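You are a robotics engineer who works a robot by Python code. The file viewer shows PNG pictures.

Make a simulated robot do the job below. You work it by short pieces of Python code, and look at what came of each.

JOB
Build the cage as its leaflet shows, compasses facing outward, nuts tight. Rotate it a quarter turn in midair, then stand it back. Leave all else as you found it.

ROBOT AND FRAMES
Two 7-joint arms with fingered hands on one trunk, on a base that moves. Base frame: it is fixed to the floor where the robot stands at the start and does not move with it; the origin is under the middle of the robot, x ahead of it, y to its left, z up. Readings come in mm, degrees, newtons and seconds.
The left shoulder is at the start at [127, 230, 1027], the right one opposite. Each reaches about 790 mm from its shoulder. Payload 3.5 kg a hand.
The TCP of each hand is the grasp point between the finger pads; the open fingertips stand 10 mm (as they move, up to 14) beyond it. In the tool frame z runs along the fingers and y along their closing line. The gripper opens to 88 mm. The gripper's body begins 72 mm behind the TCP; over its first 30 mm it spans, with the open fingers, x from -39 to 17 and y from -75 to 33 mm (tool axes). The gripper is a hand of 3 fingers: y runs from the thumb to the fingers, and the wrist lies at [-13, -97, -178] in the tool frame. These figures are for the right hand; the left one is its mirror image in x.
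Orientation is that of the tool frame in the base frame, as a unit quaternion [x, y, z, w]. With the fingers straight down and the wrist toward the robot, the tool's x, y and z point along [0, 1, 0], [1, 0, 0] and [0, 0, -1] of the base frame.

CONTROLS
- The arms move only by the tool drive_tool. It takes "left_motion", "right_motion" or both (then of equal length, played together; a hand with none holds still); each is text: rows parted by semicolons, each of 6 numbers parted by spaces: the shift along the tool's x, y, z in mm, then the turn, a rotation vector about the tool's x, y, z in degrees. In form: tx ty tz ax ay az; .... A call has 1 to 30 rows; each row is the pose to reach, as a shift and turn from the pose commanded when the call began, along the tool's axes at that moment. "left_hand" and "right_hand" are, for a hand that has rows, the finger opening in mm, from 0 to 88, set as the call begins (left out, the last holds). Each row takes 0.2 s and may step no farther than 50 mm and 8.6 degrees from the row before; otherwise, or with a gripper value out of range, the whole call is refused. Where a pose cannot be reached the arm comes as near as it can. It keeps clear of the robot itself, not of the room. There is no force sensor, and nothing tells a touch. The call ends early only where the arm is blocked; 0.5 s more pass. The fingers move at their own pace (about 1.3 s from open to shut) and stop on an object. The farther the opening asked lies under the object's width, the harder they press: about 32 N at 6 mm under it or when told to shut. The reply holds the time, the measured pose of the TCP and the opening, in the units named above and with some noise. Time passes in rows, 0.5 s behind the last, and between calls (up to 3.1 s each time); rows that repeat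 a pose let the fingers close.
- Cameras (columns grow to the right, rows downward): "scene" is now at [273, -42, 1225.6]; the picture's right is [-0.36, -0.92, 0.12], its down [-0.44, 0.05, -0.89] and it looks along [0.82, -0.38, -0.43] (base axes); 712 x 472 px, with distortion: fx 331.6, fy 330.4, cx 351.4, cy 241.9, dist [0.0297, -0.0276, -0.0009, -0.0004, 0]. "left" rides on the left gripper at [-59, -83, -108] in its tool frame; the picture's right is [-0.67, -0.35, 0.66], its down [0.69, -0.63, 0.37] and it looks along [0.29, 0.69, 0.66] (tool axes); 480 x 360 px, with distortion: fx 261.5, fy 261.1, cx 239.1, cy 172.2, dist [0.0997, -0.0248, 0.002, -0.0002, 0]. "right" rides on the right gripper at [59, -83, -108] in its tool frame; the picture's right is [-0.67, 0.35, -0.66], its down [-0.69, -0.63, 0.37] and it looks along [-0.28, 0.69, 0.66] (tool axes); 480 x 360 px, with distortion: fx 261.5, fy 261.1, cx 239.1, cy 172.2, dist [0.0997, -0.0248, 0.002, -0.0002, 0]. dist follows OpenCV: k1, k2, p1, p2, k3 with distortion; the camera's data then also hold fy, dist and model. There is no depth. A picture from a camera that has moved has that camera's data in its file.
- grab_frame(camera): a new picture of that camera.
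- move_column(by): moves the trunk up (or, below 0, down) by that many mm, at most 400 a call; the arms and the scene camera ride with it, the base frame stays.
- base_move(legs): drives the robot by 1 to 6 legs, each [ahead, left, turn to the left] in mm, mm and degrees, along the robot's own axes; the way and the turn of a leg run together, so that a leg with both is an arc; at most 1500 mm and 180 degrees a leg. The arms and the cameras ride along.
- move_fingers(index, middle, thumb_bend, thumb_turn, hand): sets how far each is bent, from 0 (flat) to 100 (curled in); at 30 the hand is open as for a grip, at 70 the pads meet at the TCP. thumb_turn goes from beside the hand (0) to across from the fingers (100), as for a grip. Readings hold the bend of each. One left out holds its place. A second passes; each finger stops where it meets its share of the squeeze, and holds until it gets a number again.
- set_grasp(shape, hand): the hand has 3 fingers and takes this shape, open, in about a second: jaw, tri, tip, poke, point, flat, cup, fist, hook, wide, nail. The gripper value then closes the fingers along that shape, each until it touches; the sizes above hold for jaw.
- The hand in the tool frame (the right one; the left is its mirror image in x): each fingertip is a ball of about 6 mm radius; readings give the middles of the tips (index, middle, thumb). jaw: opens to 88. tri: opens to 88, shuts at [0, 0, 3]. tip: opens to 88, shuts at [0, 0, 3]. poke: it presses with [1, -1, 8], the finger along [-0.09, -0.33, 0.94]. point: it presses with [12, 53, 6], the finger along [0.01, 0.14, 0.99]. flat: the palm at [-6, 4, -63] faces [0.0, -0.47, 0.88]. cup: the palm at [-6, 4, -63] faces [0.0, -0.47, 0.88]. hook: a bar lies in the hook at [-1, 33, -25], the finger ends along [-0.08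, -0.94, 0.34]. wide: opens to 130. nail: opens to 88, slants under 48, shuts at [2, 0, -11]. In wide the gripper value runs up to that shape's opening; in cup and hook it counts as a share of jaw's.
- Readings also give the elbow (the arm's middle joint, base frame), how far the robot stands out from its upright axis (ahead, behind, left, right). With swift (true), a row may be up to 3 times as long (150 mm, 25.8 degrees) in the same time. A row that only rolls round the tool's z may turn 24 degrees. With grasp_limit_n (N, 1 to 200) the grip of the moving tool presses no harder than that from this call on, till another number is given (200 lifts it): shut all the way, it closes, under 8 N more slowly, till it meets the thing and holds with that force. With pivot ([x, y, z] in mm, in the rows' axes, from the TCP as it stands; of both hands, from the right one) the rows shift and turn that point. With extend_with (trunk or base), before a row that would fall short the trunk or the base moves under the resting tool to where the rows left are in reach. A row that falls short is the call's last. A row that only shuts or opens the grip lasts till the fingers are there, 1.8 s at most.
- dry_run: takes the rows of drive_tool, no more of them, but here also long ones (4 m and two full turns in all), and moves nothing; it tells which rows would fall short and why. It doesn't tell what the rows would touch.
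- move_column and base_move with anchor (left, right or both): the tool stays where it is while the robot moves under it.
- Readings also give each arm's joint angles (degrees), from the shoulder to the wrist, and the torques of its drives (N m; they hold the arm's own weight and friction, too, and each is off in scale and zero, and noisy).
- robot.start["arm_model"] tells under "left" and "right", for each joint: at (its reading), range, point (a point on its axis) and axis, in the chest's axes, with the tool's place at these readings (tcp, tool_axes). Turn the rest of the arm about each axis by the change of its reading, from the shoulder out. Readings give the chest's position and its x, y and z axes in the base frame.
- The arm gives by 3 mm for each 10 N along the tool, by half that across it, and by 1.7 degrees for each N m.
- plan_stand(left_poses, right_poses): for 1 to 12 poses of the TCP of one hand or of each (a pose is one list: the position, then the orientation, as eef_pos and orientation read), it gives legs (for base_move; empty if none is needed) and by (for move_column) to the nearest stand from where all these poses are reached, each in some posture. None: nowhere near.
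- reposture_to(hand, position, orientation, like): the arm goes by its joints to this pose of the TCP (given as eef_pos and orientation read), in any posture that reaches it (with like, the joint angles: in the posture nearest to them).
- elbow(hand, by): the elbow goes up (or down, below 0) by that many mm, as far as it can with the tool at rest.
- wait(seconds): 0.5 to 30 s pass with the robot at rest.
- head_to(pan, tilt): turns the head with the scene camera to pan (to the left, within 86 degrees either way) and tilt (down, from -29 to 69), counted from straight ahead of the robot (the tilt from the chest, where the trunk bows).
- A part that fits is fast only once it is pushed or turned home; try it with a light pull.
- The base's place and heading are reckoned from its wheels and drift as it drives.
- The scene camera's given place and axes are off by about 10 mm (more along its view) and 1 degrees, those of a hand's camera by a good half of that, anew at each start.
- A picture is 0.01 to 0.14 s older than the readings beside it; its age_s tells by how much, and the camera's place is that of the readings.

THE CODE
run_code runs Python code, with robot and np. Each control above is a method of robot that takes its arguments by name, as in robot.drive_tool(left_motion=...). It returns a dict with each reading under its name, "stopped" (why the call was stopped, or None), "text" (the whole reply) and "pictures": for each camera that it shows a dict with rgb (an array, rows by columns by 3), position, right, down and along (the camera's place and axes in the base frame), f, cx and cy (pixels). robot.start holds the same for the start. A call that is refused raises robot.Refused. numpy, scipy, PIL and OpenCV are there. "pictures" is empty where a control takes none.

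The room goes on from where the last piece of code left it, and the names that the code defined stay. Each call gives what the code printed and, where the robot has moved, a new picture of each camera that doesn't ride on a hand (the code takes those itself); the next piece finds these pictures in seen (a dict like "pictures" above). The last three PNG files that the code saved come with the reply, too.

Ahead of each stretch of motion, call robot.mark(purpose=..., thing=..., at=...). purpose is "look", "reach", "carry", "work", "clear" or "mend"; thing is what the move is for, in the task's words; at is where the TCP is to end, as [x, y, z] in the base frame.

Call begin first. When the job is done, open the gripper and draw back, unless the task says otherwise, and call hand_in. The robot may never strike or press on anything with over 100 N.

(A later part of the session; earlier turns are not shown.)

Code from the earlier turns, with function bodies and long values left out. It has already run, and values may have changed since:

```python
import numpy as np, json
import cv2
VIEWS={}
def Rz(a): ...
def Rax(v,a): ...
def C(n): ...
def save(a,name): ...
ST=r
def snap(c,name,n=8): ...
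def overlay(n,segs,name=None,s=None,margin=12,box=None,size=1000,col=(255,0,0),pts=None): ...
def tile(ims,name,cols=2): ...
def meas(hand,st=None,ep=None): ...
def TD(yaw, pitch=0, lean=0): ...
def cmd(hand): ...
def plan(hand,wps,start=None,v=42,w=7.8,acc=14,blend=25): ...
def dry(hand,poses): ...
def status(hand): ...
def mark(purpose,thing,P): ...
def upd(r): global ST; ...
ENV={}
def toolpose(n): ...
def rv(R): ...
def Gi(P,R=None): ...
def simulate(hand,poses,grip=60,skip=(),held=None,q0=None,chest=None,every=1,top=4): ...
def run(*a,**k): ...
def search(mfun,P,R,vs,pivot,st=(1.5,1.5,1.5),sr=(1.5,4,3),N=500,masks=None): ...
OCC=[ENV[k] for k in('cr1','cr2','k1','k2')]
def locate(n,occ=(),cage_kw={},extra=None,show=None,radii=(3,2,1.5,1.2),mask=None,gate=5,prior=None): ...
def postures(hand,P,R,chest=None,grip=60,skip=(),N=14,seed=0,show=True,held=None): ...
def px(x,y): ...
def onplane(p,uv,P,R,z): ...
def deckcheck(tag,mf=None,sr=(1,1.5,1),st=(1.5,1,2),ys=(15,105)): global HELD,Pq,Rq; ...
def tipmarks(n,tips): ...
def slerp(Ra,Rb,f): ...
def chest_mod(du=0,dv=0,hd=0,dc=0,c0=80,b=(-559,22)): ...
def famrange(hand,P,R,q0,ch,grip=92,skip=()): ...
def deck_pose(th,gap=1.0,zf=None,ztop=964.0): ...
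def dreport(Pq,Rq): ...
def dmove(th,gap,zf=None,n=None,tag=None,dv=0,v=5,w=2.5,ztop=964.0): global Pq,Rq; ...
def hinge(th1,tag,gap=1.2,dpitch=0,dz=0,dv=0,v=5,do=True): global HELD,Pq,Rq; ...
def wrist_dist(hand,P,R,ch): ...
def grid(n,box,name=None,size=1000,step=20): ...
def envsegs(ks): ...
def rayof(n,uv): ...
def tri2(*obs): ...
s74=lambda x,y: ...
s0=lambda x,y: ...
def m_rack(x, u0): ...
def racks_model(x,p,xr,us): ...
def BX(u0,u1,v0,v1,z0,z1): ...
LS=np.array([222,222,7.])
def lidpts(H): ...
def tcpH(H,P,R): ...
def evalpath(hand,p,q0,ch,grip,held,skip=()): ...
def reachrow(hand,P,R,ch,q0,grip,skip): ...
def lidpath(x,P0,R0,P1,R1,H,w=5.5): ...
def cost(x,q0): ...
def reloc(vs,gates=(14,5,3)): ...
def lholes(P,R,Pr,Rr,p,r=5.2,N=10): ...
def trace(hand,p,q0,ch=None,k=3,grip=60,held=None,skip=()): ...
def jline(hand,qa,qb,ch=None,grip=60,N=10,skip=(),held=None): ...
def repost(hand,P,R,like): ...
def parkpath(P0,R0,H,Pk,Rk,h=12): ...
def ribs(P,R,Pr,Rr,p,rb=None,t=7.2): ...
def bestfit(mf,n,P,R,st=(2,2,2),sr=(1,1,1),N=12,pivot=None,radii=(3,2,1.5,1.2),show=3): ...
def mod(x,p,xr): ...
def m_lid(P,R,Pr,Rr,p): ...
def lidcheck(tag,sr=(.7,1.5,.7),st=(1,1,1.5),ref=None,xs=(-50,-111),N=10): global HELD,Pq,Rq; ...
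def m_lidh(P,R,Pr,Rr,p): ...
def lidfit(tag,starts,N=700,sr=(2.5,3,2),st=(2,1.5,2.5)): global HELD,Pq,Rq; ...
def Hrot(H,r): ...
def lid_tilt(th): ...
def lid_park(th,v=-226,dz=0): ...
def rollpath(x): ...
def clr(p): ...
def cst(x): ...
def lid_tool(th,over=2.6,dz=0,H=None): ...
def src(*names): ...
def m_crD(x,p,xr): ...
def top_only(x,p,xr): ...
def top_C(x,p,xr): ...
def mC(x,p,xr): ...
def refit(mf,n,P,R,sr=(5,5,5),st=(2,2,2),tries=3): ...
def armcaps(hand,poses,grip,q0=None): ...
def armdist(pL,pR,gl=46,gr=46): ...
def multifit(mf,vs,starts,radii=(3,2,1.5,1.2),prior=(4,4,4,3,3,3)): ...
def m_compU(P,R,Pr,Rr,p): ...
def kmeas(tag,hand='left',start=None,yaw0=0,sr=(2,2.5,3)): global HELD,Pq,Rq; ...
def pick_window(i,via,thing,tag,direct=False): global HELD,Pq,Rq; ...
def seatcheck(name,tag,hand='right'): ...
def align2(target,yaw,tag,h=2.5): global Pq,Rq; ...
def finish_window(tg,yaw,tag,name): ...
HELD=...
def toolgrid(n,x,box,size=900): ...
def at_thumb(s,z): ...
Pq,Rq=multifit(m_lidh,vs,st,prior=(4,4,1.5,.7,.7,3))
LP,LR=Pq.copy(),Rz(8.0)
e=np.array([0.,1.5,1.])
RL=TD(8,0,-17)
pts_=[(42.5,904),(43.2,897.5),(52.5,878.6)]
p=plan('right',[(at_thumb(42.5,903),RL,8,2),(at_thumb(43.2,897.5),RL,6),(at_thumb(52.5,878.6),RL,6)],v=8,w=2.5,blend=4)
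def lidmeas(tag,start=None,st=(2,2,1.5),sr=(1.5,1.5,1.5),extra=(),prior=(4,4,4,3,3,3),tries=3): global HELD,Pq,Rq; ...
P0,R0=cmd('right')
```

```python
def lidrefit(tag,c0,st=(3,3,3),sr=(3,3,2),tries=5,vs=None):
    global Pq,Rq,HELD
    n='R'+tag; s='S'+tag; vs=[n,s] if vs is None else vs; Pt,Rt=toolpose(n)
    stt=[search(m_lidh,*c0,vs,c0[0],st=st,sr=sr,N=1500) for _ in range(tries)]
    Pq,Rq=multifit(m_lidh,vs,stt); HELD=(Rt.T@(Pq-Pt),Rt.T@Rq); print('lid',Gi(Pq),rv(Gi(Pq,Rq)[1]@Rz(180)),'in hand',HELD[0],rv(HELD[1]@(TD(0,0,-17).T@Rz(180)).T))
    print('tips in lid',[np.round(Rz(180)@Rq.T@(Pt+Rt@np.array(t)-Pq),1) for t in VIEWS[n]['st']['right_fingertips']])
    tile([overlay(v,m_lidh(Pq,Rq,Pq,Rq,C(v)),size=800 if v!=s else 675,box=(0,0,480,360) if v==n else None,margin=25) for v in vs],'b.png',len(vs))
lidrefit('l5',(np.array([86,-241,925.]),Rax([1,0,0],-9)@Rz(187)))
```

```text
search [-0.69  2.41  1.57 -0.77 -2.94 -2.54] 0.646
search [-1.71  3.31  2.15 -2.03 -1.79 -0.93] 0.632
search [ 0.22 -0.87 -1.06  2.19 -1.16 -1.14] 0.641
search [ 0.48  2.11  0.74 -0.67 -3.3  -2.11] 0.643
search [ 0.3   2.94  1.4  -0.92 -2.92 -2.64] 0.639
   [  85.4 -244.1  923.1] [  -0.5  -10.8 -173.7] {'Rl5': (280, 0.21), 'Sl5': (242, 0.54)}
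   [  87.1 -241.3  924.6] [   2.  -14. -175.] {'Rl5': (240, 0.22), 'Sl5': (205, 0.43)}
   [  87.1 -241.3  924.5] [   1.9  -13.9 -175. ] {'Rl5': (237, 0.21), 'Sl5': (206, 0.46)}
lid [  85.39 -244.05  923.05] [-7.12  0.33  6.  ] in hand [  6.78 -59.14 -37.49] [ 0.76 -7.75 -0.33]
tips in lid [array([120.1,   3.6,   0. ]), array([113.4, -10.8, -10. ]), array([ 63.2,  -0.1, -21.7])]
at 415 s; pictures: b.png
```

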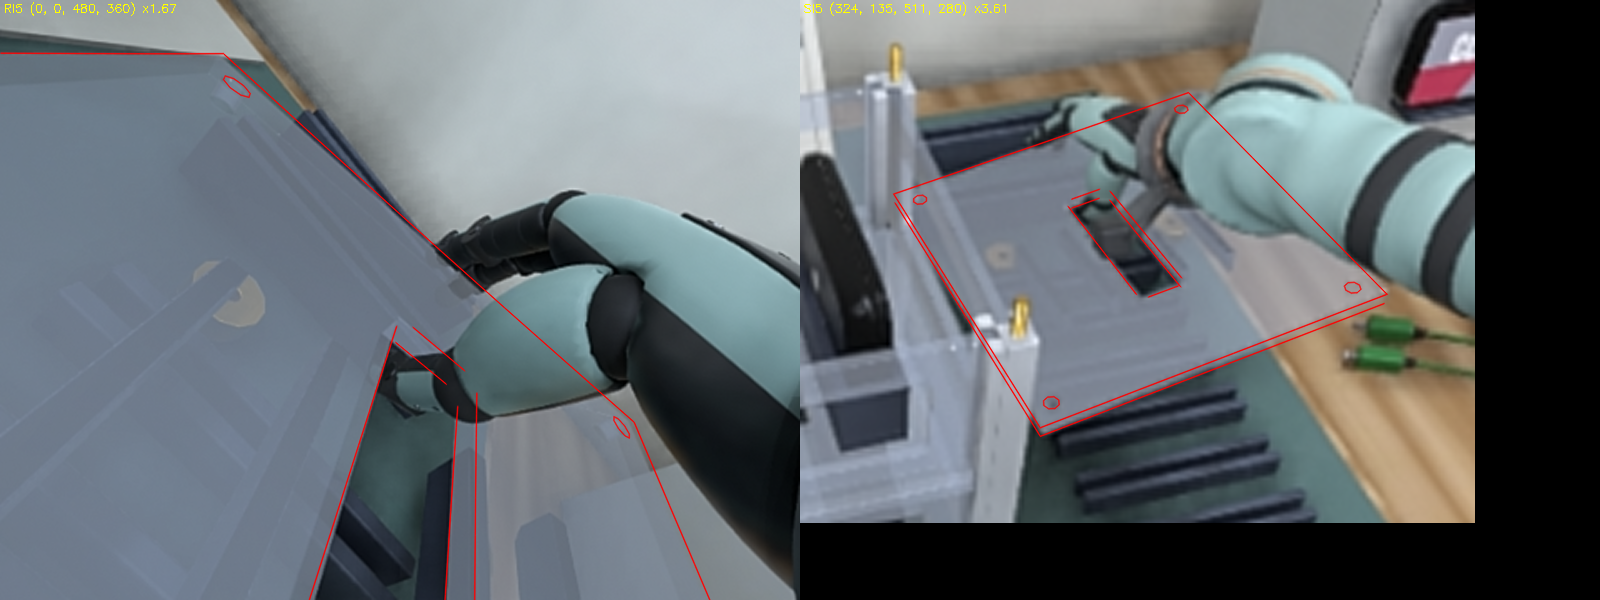

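```python
def enh(n,box,name,size=1100,step=20,clip=4.0):
    p=C(n); x0,y0,x1,y1=box; s=min(size/(x1-x0),size/(y1-y0))
    c=cv2.resize(p['rgb'][y0:y1,x0:x1].astype(np.float32),None,fx=s,fy=s,interpolation=cv2.INTER_CUBIC)
    b=cv2.GaussianBlur(c,(0,0),s*6); d=c-b; c=np.clip(b*.8+25+28*np.arcsinh(d/28*clip),0,255).astype(np.uint8).copy()
    for x in range((x0//step+1)*step,x1,step): cv2.putText(c,str(x),(int((x-x0+.5)*s)-10,12),0,.35,(255,0,0),1); cv2.line(c,(int((x-x0+.5)*s),14),(int((x-x0+.5)*s),22),(255,0,0),1)
    for y in range((y0//step+1)*step,y1,step): cv2.putText(c,str(y),(2,int((y-y0+.5)*s)+4),0,.35,(255,0,0),1); cv2.line(c,(26,int((y-y0+.5)*s)),(34,int((y-y0+.5)*s)),(255,0,0),1)
    if name: save(c,name)
    return c
enh('Rl5',(0,0,480,360),'a.png',1200); enh('Sl5',(335,145,500,270),'c.png',1155);
```

```text
at 415 s; pictures: a.png, c.png
```

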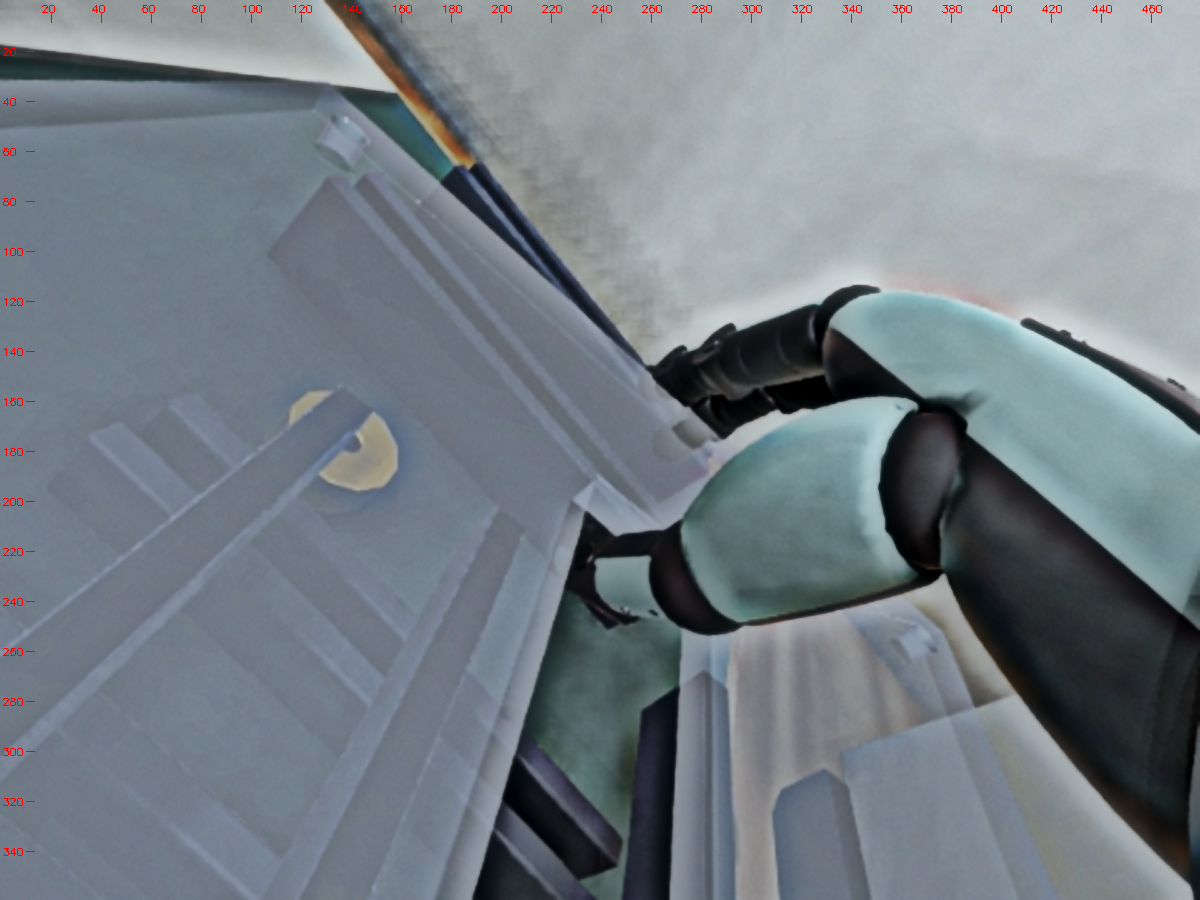

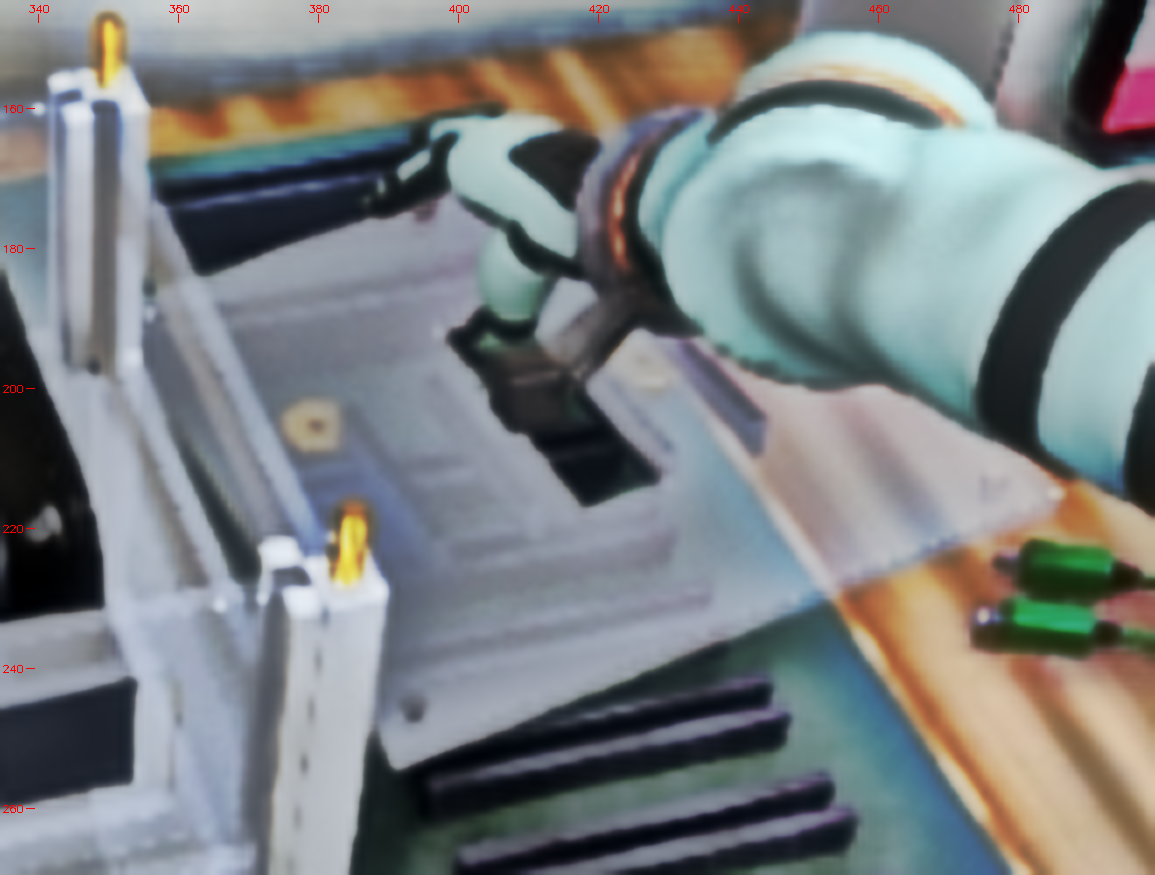

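```python
upd(robot.move_fingers(index=42,middle=48,thumb_bend=82,hand='right')); print(ST['right_fingertips'],ST['right_bend']); status('right')
lidmeas('l6',sr=(3,3,2))
```

```text
[[6.2, 55.2, -0.7], [-10.5, 44.9, 3.4], [2.5, -3.8, 1.1]] [24.0, 34.0, 71.0, 100.0]
t=416.3 right at [ 153.28 -238.73  906.5 ] meas-cmd [-0.85  0.82  1.43] [0.32 0.03 0.14] grip 44.2 q [ 56.  46. -55.  56.  61. -29.  30.] elbow [-264. -328. 1121.]
locate Sl6 [ 0.23  0.14 -0.18 -0.02  0.02 -0.02] map pts 293 {'Sl6': (853, 0.2)}
search [ 0.34  1.67  2.19 -3.89  1.67 -0.55] 0.661
search [ 2.8   1.73  1.61 -4.63 -1.   -0.86] 0.637
search [-1.35  0.92  1.44 -5.62 -0.66  0.28] 0.633
   [  86.1 -242.1  925.5] [  -3.9  -16.6 -173.8] {'Rl6': (365, 0.16), 'Sl6': (197, 0.28)}
   [  82.3 -242.5  925.5] [  -2.7  -16.9 -174. ] {'Rl6': (318, 0.18), 'Sl6': (213, 0.32)}
   [  86.1 -243.3  924.6] [  -2.8  -10.6 -173.6] {'Rl6': (271, 0.22), 'Sl6': (196, 0.48)}
lid [  86.07 -242.11  925.5 ] [-10.93   2.59   5.32] in hand [  8.69 -57.6  -39.35] [  3.32 -11.45  -0.75]
tips in lid [array([119.2,   3.1,   3. ]), array([111.8, -12.3,  -7.5]), array([ 64.6,   0.9, -19.8])]
at 416 s; pictures: scene, b.png
```

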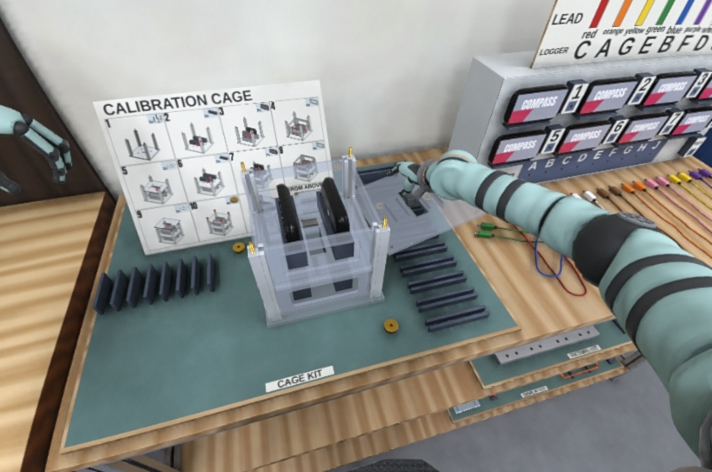

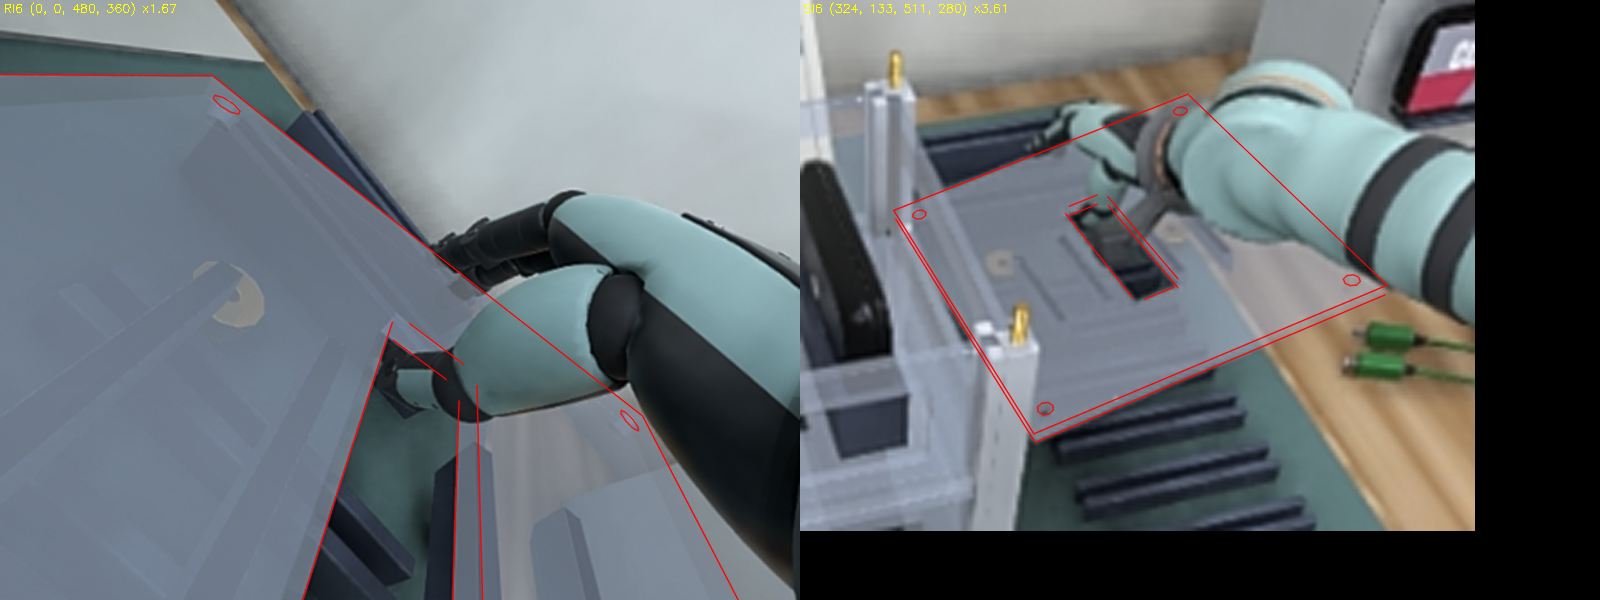

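```python
P0,R0=cmd('right'); mark('mend','lid',P0-[0,0,22])
run(right=[(P0-[0,0,d],R0) for d in(6,13,19,22)]); print(ST['right_fingertips'],ST['right_bend'])
upd(robot.move_fingers(index=15,middle=17,thumb_bend=68,hand='right')); print(ST['right_fingertips'],ST['right_bend'])
lidmeas('l7',start=(np.array([88,-243,905.6]),Rz(186.5)),sr=(.7,.7,2),st=(3,3,.7),prior=(4,4,1.5,.7,.7,3))
```

```text
t=417.6 right at [ 153.23 -237.41  890.4 ] meas-cmd [-0.89  2.14  7.33] [ 0.41 -1.04  0.16] grip 44.3 q [ 55.  43. -55.  52.  60. -25.  27.] elbow [-263. -318. 1110.]
[[5.6, 55.9, -1.5], [-8.6, 47.3, 3.0], [2.7, -2.9, 1.2]] [24.0, 33.0, 72.0, 100.0]
[[8.3, 65.5, -6.4], [-8.8, 67.5, -2.4], [1.3, -5.7, 2.3]] [15.0, 17.0, 72.0, 100.0]
locate Sl7 [ 0.25  0.14 -0.19 -0.02  0.02 -0.02] map pts 288 {'Sl7': (850, 0.2)}
search [ 1.08  0.52 -0.23  0.17 -0.2   2.04] 0.672
search [-0.67  0.96 -0.2   0.26 -0.28  1.4 ] 0.659
search [ 0.48  0.6  -0.33  0.21 -0.51  2.06] 0.672
   [  89.6 -245.9  903.2] [   0.8   -0.1 -171.2] {'Rl7': (270, 0.08), 'Sl7': (204, 0.32)}
   [  89.6 -245.9  903.2] [   0.7   -0.1 -171.2] {'Rl7': (270, 0.08), 'Sl7': (202, 0.32)}
   [  89.6 -245.9  903.2] [   0.7   -0.1 -171.3] {'Rl7': (270, 0.09), 'Sl7': (204, 0.32)}
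lid [  89.59 -245.94  903.15] [-0.08 -0.5   8.76] in hand [  3.92 -57.26 -38.89] [-0.64  0.13 -0.81]
tips in lid [array([127. ,   2.6,   3.4]), array([129.8, -14.6,   0.1]), array([ 61. ,  -3.4, -25. ])]
at 420 s; pictures: scene, b.png
```

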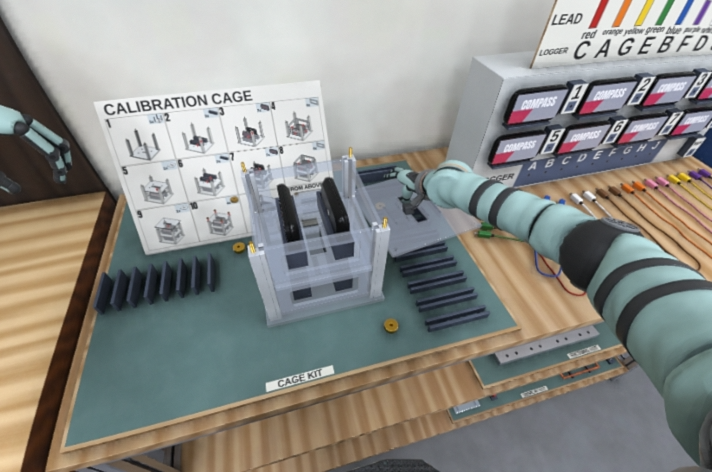

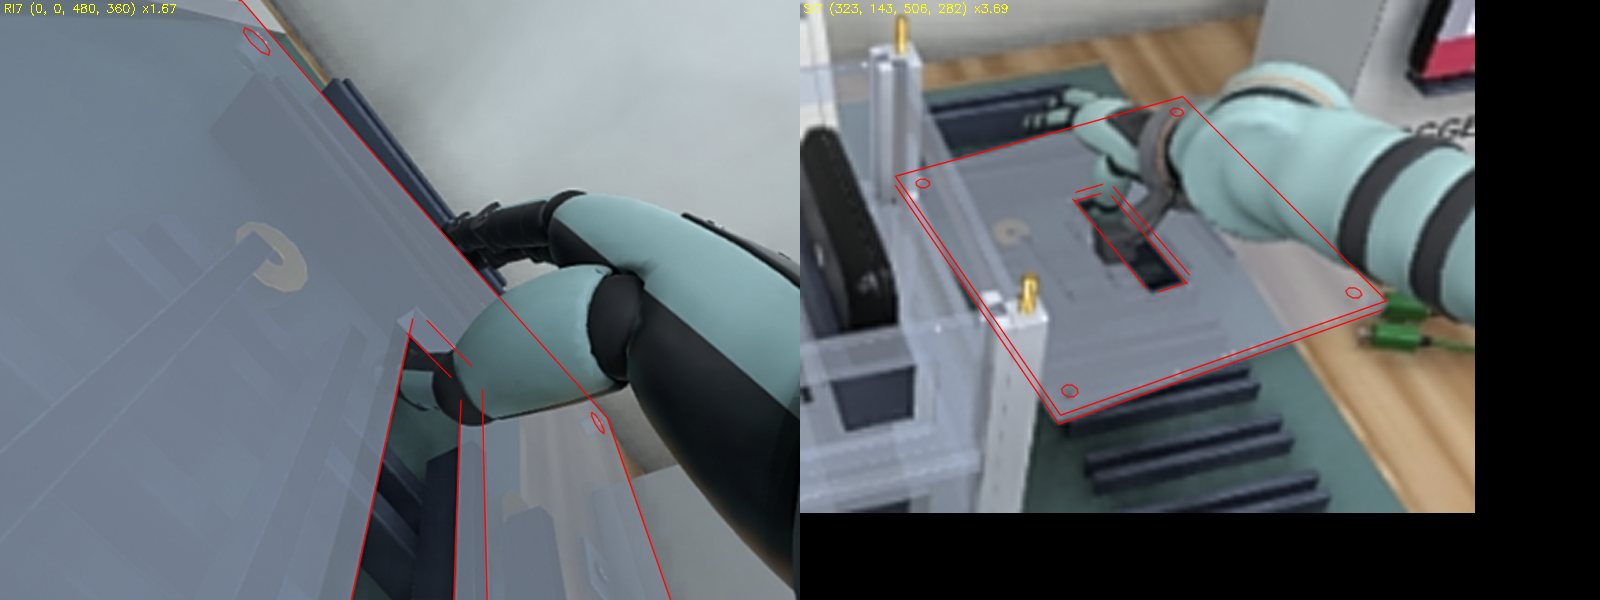

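```python
upd(robot.move_fingers(thumb_bend=64,hand='right')); print(ST['right_fingertips'],ST['right_bend'])
LP=np.array([Pq[0],Pq[1],905.6]); LR=Rz(8.8); e=toolpose('Rl7')[0]-cmd('right')[0]; print(e)
Pt,Rt=toolpose('Rl7'); tt=np.array(ST['right_fingertips'][2]); print('thumb now',LR.T@(Pt+Rt@tt-Pq))
dz=LP[2]-Pq[2]
RL=TD(8.8,0,-21)
def at_thumb(s,z,y=-2.5): return Pq+LR@[s,y,z]-RL@tt-e
wps=[(at_thumb(62.5,-26.5),RL,4),(at_thumb(62,-21),RL,3)]
for P,R,_ in wps: print(P,[np.round(LR.T@(P+e+R@np.array(t)-Pq),1) for t in ST['right_fingertips']+[[5,41,3.3]]])
p=plan('right',wps,v=5,w=2,blend=2); simulate('right',p,24); print(len(p),dry('right',p))
```

```text
[[8.3, 65.5, -6.4], [-8.8, 67.5, -2.4], [3.2, -10.8, 2.2]] [15.0, 17.0, 67.0, 99.0]
[2.35 1.56 0.7 ]
thumb now [ 56.37  -1.44 -25.85]
[ 159.97 -239.6   883.11] [array([130.7,   2.6,   8.9]), array([134. , -14.5,   5.9]), array([ 62.5,  -2.5, -26.5]), array([111.3,  -0.7,  -9. ])]
[ 159.47 -239.67  888.61] [array([130.2,   2.6,  14.4]), array([133.5, -14.5,  11.4]), array([ 62. ,  -2.5, -21. ]), array([110.8,  -0.7,  -3.5])]
sim 5 rows, ik err 0.0 q [ 55.  42. -55.  49.  61. -19.  22.] elbow [-262. -314. 1109.] [(-5, 'mid1', 'rackD', 2), (-2, 'thumb1', 'table', 0), (3, 'thumb1', 'racks', 0), (69, 'mid1', 'rackL', 2)]
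dry right 5 every row is in reach
5 True
at 421 s; pictures: scene
```

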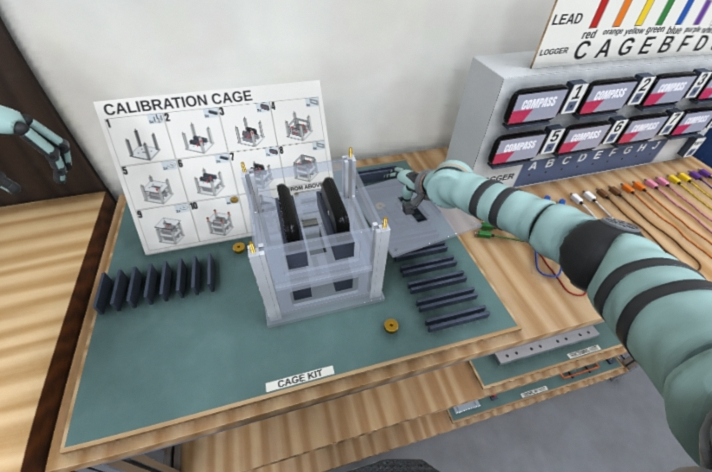

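```python
run(right=p); print(ST['right_fingertips'],ST['right_bend'])
lidmeas('l8',start=(Pq+[0,0,2],Rz(8.8)@Rax([0,1,0],-3)@Rz(180)),sr=(1,2,1.5),st=(2,2,1.5))
Pt,Rt=toolpose('Rl8'); print('closed finger would be at',Rz(180)@Rq.T@(Pt+Rt@[5,44,3.3]-Pq),Pt+Rt@[5,44,3.3])
```

```text
t=422.4 right at [ 161.78 -238.33  888.2 ] meas-cmd [ 2.31  1.34 -0.41] [ 0.04  0.19 -0.19] grip 65.3 q [ 54.  42. -54.  51.  57. -21.  26.] elbow [-265. -318. 1105.]
[[8.3, 65.5, -6.4], [-8.8, 67.5, -2.4], [1.5, -13.9, 1.6]] [15.0, 17.0, 63.0, 100.0]
locate Sl8 [ 0.2   0.12 -0.12 -0.02  0.02 -0.01] map pts 291 {'Sl8': (854, 0.2)}
search [ 0.52  0.94 -1.22  1.1   0.33 -0.07] 0.7
search [-1.1   0.33 -1.46 -0.22  2.35 -0.13] 0.717
search [-0.97  0.09 -1.13  1.33  0.32 -0.19] 0.695
   [  88.5 -245.1  904.2] [   0.5    0.1 -171.4] {'Rl8': (320, 0.07), 'Sl8': (194, 0.32)}
   [  89.5 -243.5  905.6] [   2.8    2.2 -170. ] {'Rl8': (247, 0.28), 'Sl8': (184, 0.4)}
   [  91.  -245.   904.2] [   3.6    1.9 -170.9] {'Rl8': (217, 0.33), 'Sl8': (182, 0.3)}
lid [  88.5  -245.09  904.25] [ 0.09 -0.33  8.57] in hand [  5.95 -61.19 -40.35] [ 3.48 -0.05 -0.18]
tips in lid [array([130.6,   2. ,  12.5]), array([133.8, -15.1,   9.4]), array([ 59. ,  -4.6, -22.8])]
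closed finger would be at [113.81  -1.24  -4.09] [ 202.12 -226.56  902.06]
at 422 s; pictures: scene, b.png
```

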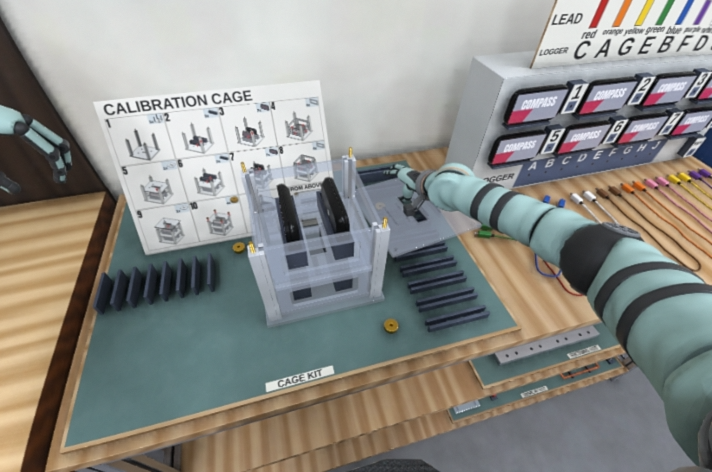

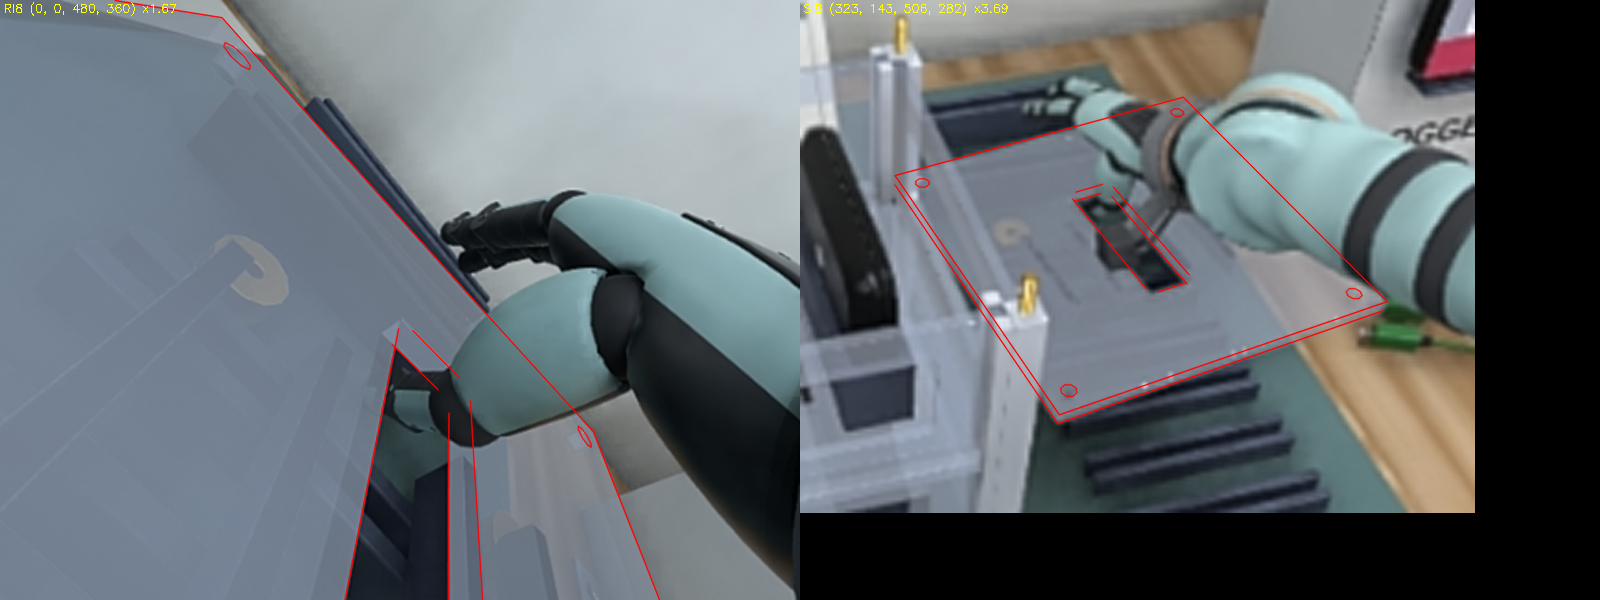

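```python
upd(robot.move_fingers(thumb_bend=72,hand='right')); print(ST['right_fingertips'],ST['right_bend'])
lidmeas('l9',start=(Pq+[1,0,1.5],Rz(8.6)@Rax([0,1,0],-2)@Rz(180)),sr=(1,2,1.5),st=(2,2,1.5))
Pt,Rt=toolpose('Rl9'); print('closed finger would be at',Rz(180)@Rq.T@(Pt+Rt@[5,46,3.3]-Pq),Pt+Rt@[5,46,3.3])
```

```text
[[7.2, 67.0, -7.1], [-8.8, 67.5, -2.4], [3.2, -9.9, 1.8]] [14.0, 17.0, 64.0, 98.0]
locate Sl9 [ 0.21  0.13 -0.19 -0.02  0.02 -0.02] map pts 291 {'Sl9': (867, 0.2)}
search [ 0.08 -0.57 -0.68  1.48 -0.31 -0.04] 0.618
search [4.21 1.84 0.52 0.35 2.15 0.11] 0.64
search [ 1.04 -0.65 -1.33  0.58  0.29  0.29] 0.615
   [ 101.9 -243.4  904.8] [   0.4   -0.  -169.3] {'Rl9': (325, 0.09), 'Sl9': (193, 0.28)}
   [  92.  -246.1  904. ] [   3.     0.4 -170.2] {'Rl9': (219, 0.17), 'Sl9': (191, 0.42)}
   [  93.9 -246.3  903.7] [   2.7    0.8 -169.8] {'Rl9': (254, 0.2), 'Sl9': (167, 0.44)}
lid [ 101.9  -243.35  904.76] [-0.03 -0.3  10.72] in hand [  6.1  -48.57 -34.03] [ 3.51  0.7  -2.24]
tips in lid [array([117.6,  -3.7,  15.3]), array([119.1, -19.8,  11. ]), array([ 48.6,  -4.9, -20. ])]
closed finger would be at [101.53  -5.26  -1.84] [ 203.52 -226.84  904.67]
at 424 s; pictures: scene, b.png
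```

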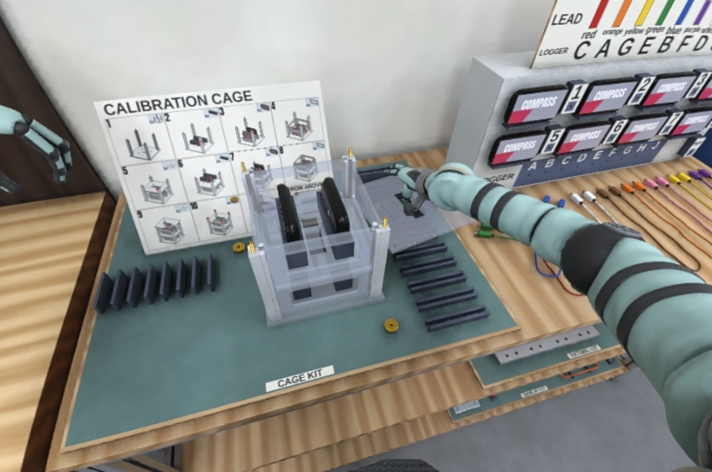

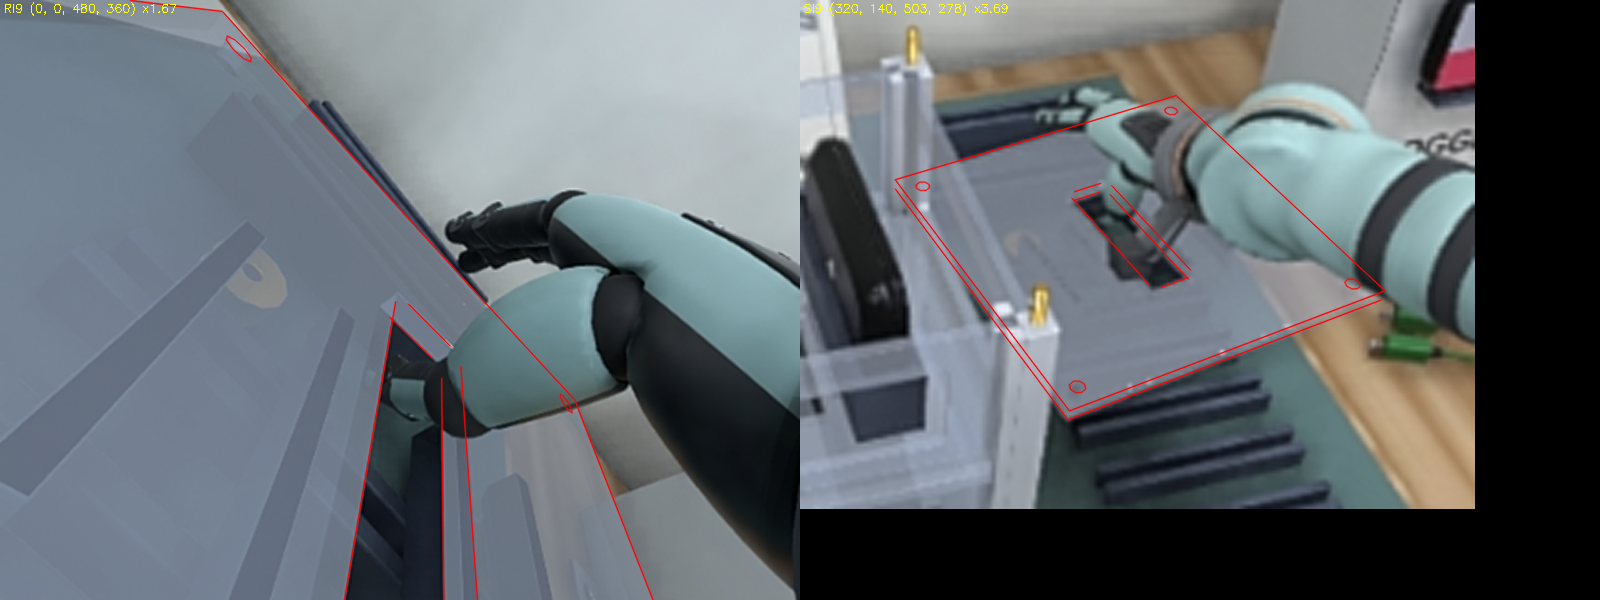

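```python
LR=Rz(10.8); e=toolpose('Rl9')[0]-cmd('right')[0]; print(e); e=np.array([1.8,1.5,.7]); tt=np.array([2,-11,2.]); RL=TD(10.8,0,-17.5)
Pq[2]=905.6
wps=[(at_thumb(54,-26),RL,5),(at_thumb(60.5,-27),RL,3)]
for P,R,_ in wps: print(P,[np.round(LR.T@(P+e+R@np.array(t)-Pq),1) for t in ST['right_fingertips']+[[5,44,3.3]]])
p=plan('right',wps,v=5,w=2,blend=3); assert dry('right',p); run(right=p); print(ST['right_fingertips'],ST['right_bend'])
lidmeas('l10',start=(Pq,Rz(190.8)),sr=(.7,.7,1.5),st=(3,2,.7),prior=(4,4,1.5,.7,.7,3))
Pt,Rt=toolpose('Rl10'); print('closed finger would be at',Rz(180)@Rq.T@(Pt+Rt@[5,44,3.3]-Pq),Pt+Rt@[5,44,3.3])
```

```text
[1.09 1.36 2.82]
[ 164.6  -234.73  884.12] [array([125.7,   2.7,   6.1]), array([127.5, -13.3,   1.8]), array([ 55. ,  -1.3, -25.5]), array([106.8,   0.5, -10.7])]
[ 170.99 -233.51  883.12] [array([132.2,   2.7,   5.1]), array([134. , -13.3,   0.8]), array([ 61.5,  -1.3, -26.5]), array([113.3,   0.5, -11.7])]
dry right 5 every row is in reach
t=426.1 right at [ 171.69 -232.05  882.9 ] meas-cmd [ 0.7   1.46 -0.22] [-0.   -0.2   0.12] grip 57.4 q [ 61.  39. -63.  40.  84. -19.   4.] elbow [-241. -293. 1125.]
[[7.2, 67.0, -7.1], [-8.8, 67.5, -2.4], [1.9, -5.2, 2.4]] [14.0, 17.0, 72.0, 100.0]
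locate Sl10 [ 0.17  0.12 -0.13 -0.02  0.02 -0.02] map pts 283 {'Sl10': (852, 0.2)}
search [ 2.67  1.25 -0.03  0.16  0.09  1.04] 0.66
search [ 1.96  0.96 -0.05  0.42  0.05  1.05] 0.655
search [ 4.29  1.19 -0.26  0.1   0.03  0.85] 0.653
   [ 109.2 -242.3  903.4] [   0.4   -0.2 -166.7] {'Rl10': (282, 0.16), 'Sl10': (182, 0.25)}
   [ 109.3 -242.2  903.4] [   0.4   -0.2 -166.6] {'Rl10': (285, 0.18), 'Sl10': (181, 0.26)}
   [ 109.3 -242.2  903.4] [   0.4   -0.2 -166.6] {'Rl10': (286, 0.18), 'Sl10': (183, 0.3)}
lid [ 109.2  -242.25  903.36] [-0.1  -0.3  13.34] in hand [  4.92 -53.81 -39.09] [ 0.53  0.67 -2.61]
tips in lid [array([124.8,  -3.6,   5.9]), array([125.9, -19.7,   1.5]), array([ 58.6,  -5.7, -24.9])]
closed finger would be at [105.93  -4.87 -10.97] [ 214.3  -219.74  894.16]
at 426 s; pictures: scene, b.png
```

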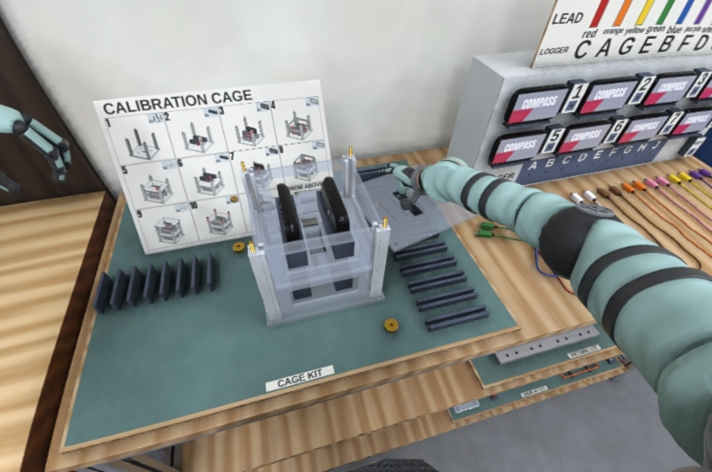

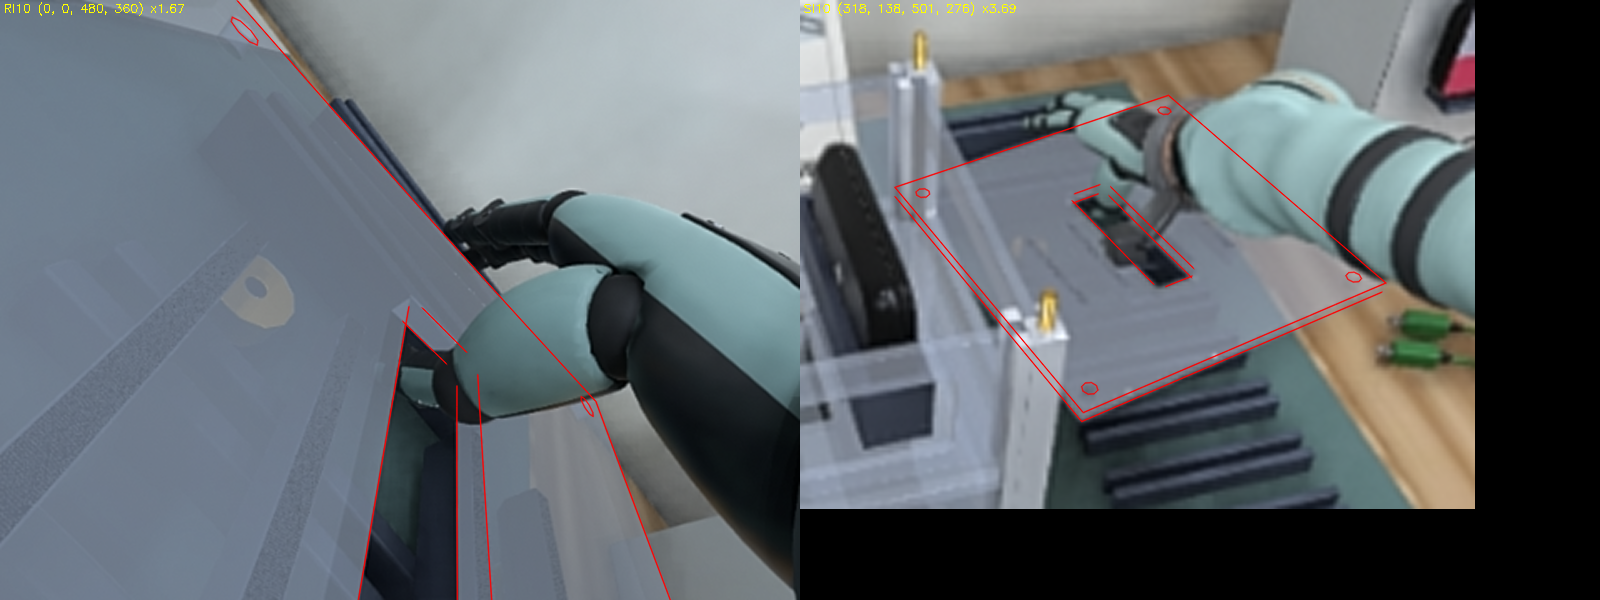

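```python
upd(robot.move_fingers(thumb_bend=58,hand='right')); print(ST['right_fingertips'],ST['right_bend'])
LR=Rz(13.4); RL=TD(13.4,0,-17.5); Pq[2]=905.4
def at_finger(s,y,z): return Pq+LR@[s,y,z]-RL@np.array([-2,44,3.3])-e
P=at_finger(114,-4,-11.5); print(P,cmd('right')[0],[np.round(LR.T@(P+e+RL@np.array(t)-Pq),1) for t in ST['right_fingertips']])
p=plan('right',[(P,RL,4)],v=5,w=2); assert dry('right',p); run(right=p); print(ST['right_fingertips'],ST['right_bend'])
lidmeas('l11',start=(Pq,Rz(193.4)),sr=(.7,.7,1.5),st=(3,2,.7),prior=(4,4,1.5,.7,.7,3))
Pt,Rt=toolpose('Rl11'); print('closed finger would be at',Rz(180)@Rq.T@(Pt+Rt@[5,44,3.3]-Pq),Pt+Rt@[5,44,3.3])
```

```text
[[7.2, 67.0, -7.1], [-8.8, 67.5, -2.4], [0.8, -26.3, 1.7]] [14.0, 17.0, 48.0, 99.0]
[ 177.87 -226.64  883.12] [ 170.99 -233.51  883.12] [array([132.8,   5.2,   5.3]), array([134.7, -10.8,   1. ]), array([ 46.5,  -1.2, -31.1])]
dry right 3 every row is in reach
t=428.3 right at [ 176.91 -227.94  888.2 ] meas-cmd [-0.96 -1.3   5.08] [-0.1   0.39  0.16] grip 84.3 q [ 62.  36. -57.  33.  96. -24. -14.] elbow [-235. -276. 1119.]
[[7.2, 67.0, -7.1], [-8.8, 67.5, -2.4], [-1.0, -30.7, 1.8]] [14.0, 17.0, 39.0, 100.0]
locate Sl11 [ 0.2   0.1  -0.18 -0.02  0.02 -0.02] map pts 276 {'Sl11': (852, 0.2)}
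search [-1.68 -0.36 -0.21  0.04  0.05 -0.32] 0.713
search [-1.37  0.01 -0.34 -0.06 -0.15 -0.39] 0.716
search [-2.07 -0.4  -0.33  0.04 -0.03 -0.43] 0.716
   [ 108.  -242.7  903.9] [  -0.1   -0.1 -166.8] {'Rl11': (364, 0.09), 'Sl11': (173, 0.4)}
   [ 107.8 -242.7  903.9] [  -0.    -0.1 -166.8] {'Rl11': (361, 0.09), 'Sl11': (171, 0.41)}
   [ 108.  -242.6  903.9] [  -0.1   -0.1 -166.8] {'Rl11': (363, 0.1), 'Sl11': (171, 0.4)}
lid [ 107.97 -242.66  903.87] [-0.05  0.05 13.23] in hand [  4.75 -61.11 -35.77] [ 0.06 -0.14  0.04]
tips in lid [array([130.9,   2.6,  10.2]), array([132.8, -13.4,   5.8]), array([ 40.1,  -5.6, -27. ])]
closed finger would be at [111.94   0.41  -6.52] [ 217.69 -213.82  898.48]
at 428 s; pictures: scene, b.png
```

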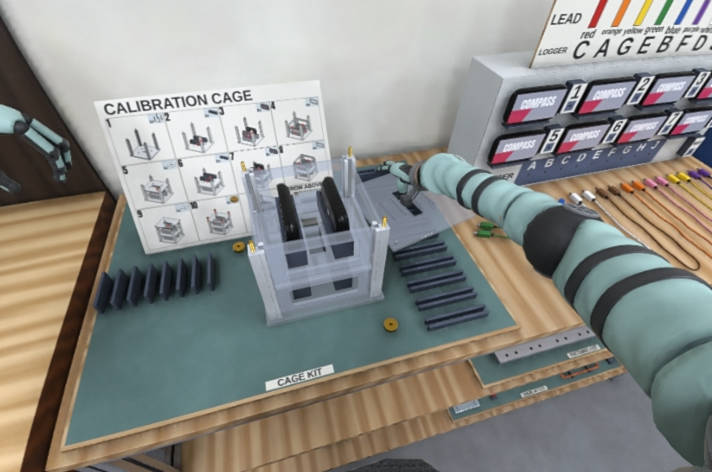

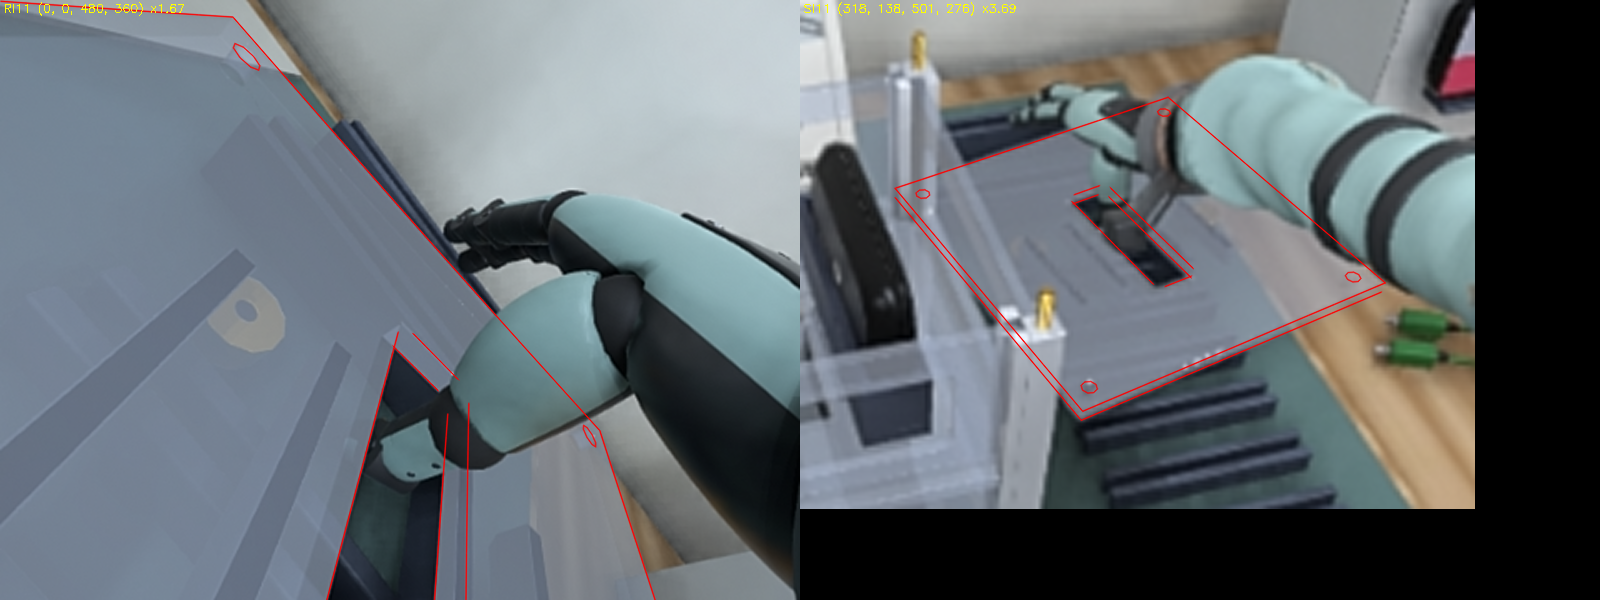

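```python
Pm,Rm=meas('right'); Pc,Rc=cmd('right'); RL=TD(13.3,0,-13.8); tb=np.array([0,-28,2.])
P=Pm+Rm@tb-RL@tb+Rz(13.3)@[2,0,0.8]; print(P,Pc)
Pt,Rt=toolpose('Rl11'); print('finger',Rz(180)@Rq.T@(P+(Pt-Pm)+RL@[5,44,3.3]-Pq))
run(right=[((Pc+P)/2+[0,0,2],slerp(Rc,RL,.5)),(P,RL)]); print(ST['right_fingertips'],ST['right_bend'])
upd(robot.move_fingers(index=52,middle=52,thumb_bend=78,hand='right')); print(ST['right_fingertips'],ST['right_bend']); status('right')
lidmeas('l12',start=(Pq,Rq),sr=(2,2,1.5),st=(3,2,1.5))
```

```text
[ 179.41 -227.47  887.48] [ 177.87 -226.64  883.12]
finger [114.97   0.2   -9.67]
t=429.2 right at [ 179.59 -225.74  888.  ] meas-cmd [0.18 1.73 0.52] [-0.13  0.09 -0.06] grip 88.8 q [ 64.  34. -57.  29.  97. -28. -14.] elbow [-231. -260. 1128.]
[[7.2, 67.0, -7.1], [-8.8, 67.5, -2.4], [5.8, -35.8, 2.9]] [14.0, 17.0, 35.0, 97.0]
[[5.3, 40.4, 3.3], [-9.7, 32.0, 3.8], [-1.1, -23.9, 3.3]] [38.0, 46.0, 39.0, 100.0]
t=430.5 right at [ 180.6  -225.76  887.  ] meas-cmd [ 1.18  1.72 -0.48] [ 0.02 -0.06  0.11] grip 49.1 q [ 64.  33. -57.  28.  98. -28. -15.] elbow [-231. -260. 1128.]
locate Sl12 [ 0.24  0.11 -0.21 -0.02  0.01 -0.02] map pts 289 {'Sl12': (855, 0.2)}
search [-2.66 -0.58 -1.35  0.32  1.15  0.22] 0.65
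search [-4.98 -0.38 -0.57  0.31  1.41 -0.45] 0.662
search [-4.22 -0.52 -0.8   0.31  1.3  -0.28] 0.658
   [ 103.4 -242.9  903.8] [  -2.9    0.5 -167.2] {'Rl12': (332, 0.07), 'Sl12': (193, 0.29)}
   [ 103.4 -242.9  903.8] [  -2.8    0.5 -167.2] {'Rl12': (335, 0.08), 'Sl12': (194, 0.29)}
   [ 103.4 -242.9  903.8] [  -2.8    0.5 -167.2] {'Rl12': (335, 0.08), 'Sl12': (193, 0.3)}
lid [ 103.36 -242.88  903.8 ] [ 0.35  1.95 12.78] in hand [  3.22 -71.49 -36.15] [-1.11  0.29  0.54]
tips in lid [array([118.4,   2.9,  -7.3]), array([110.6, -12.2, -10. ]), array([ 56.6,  -4.1, -24.9])]
at 431 s; pictures: scene, b.png
```

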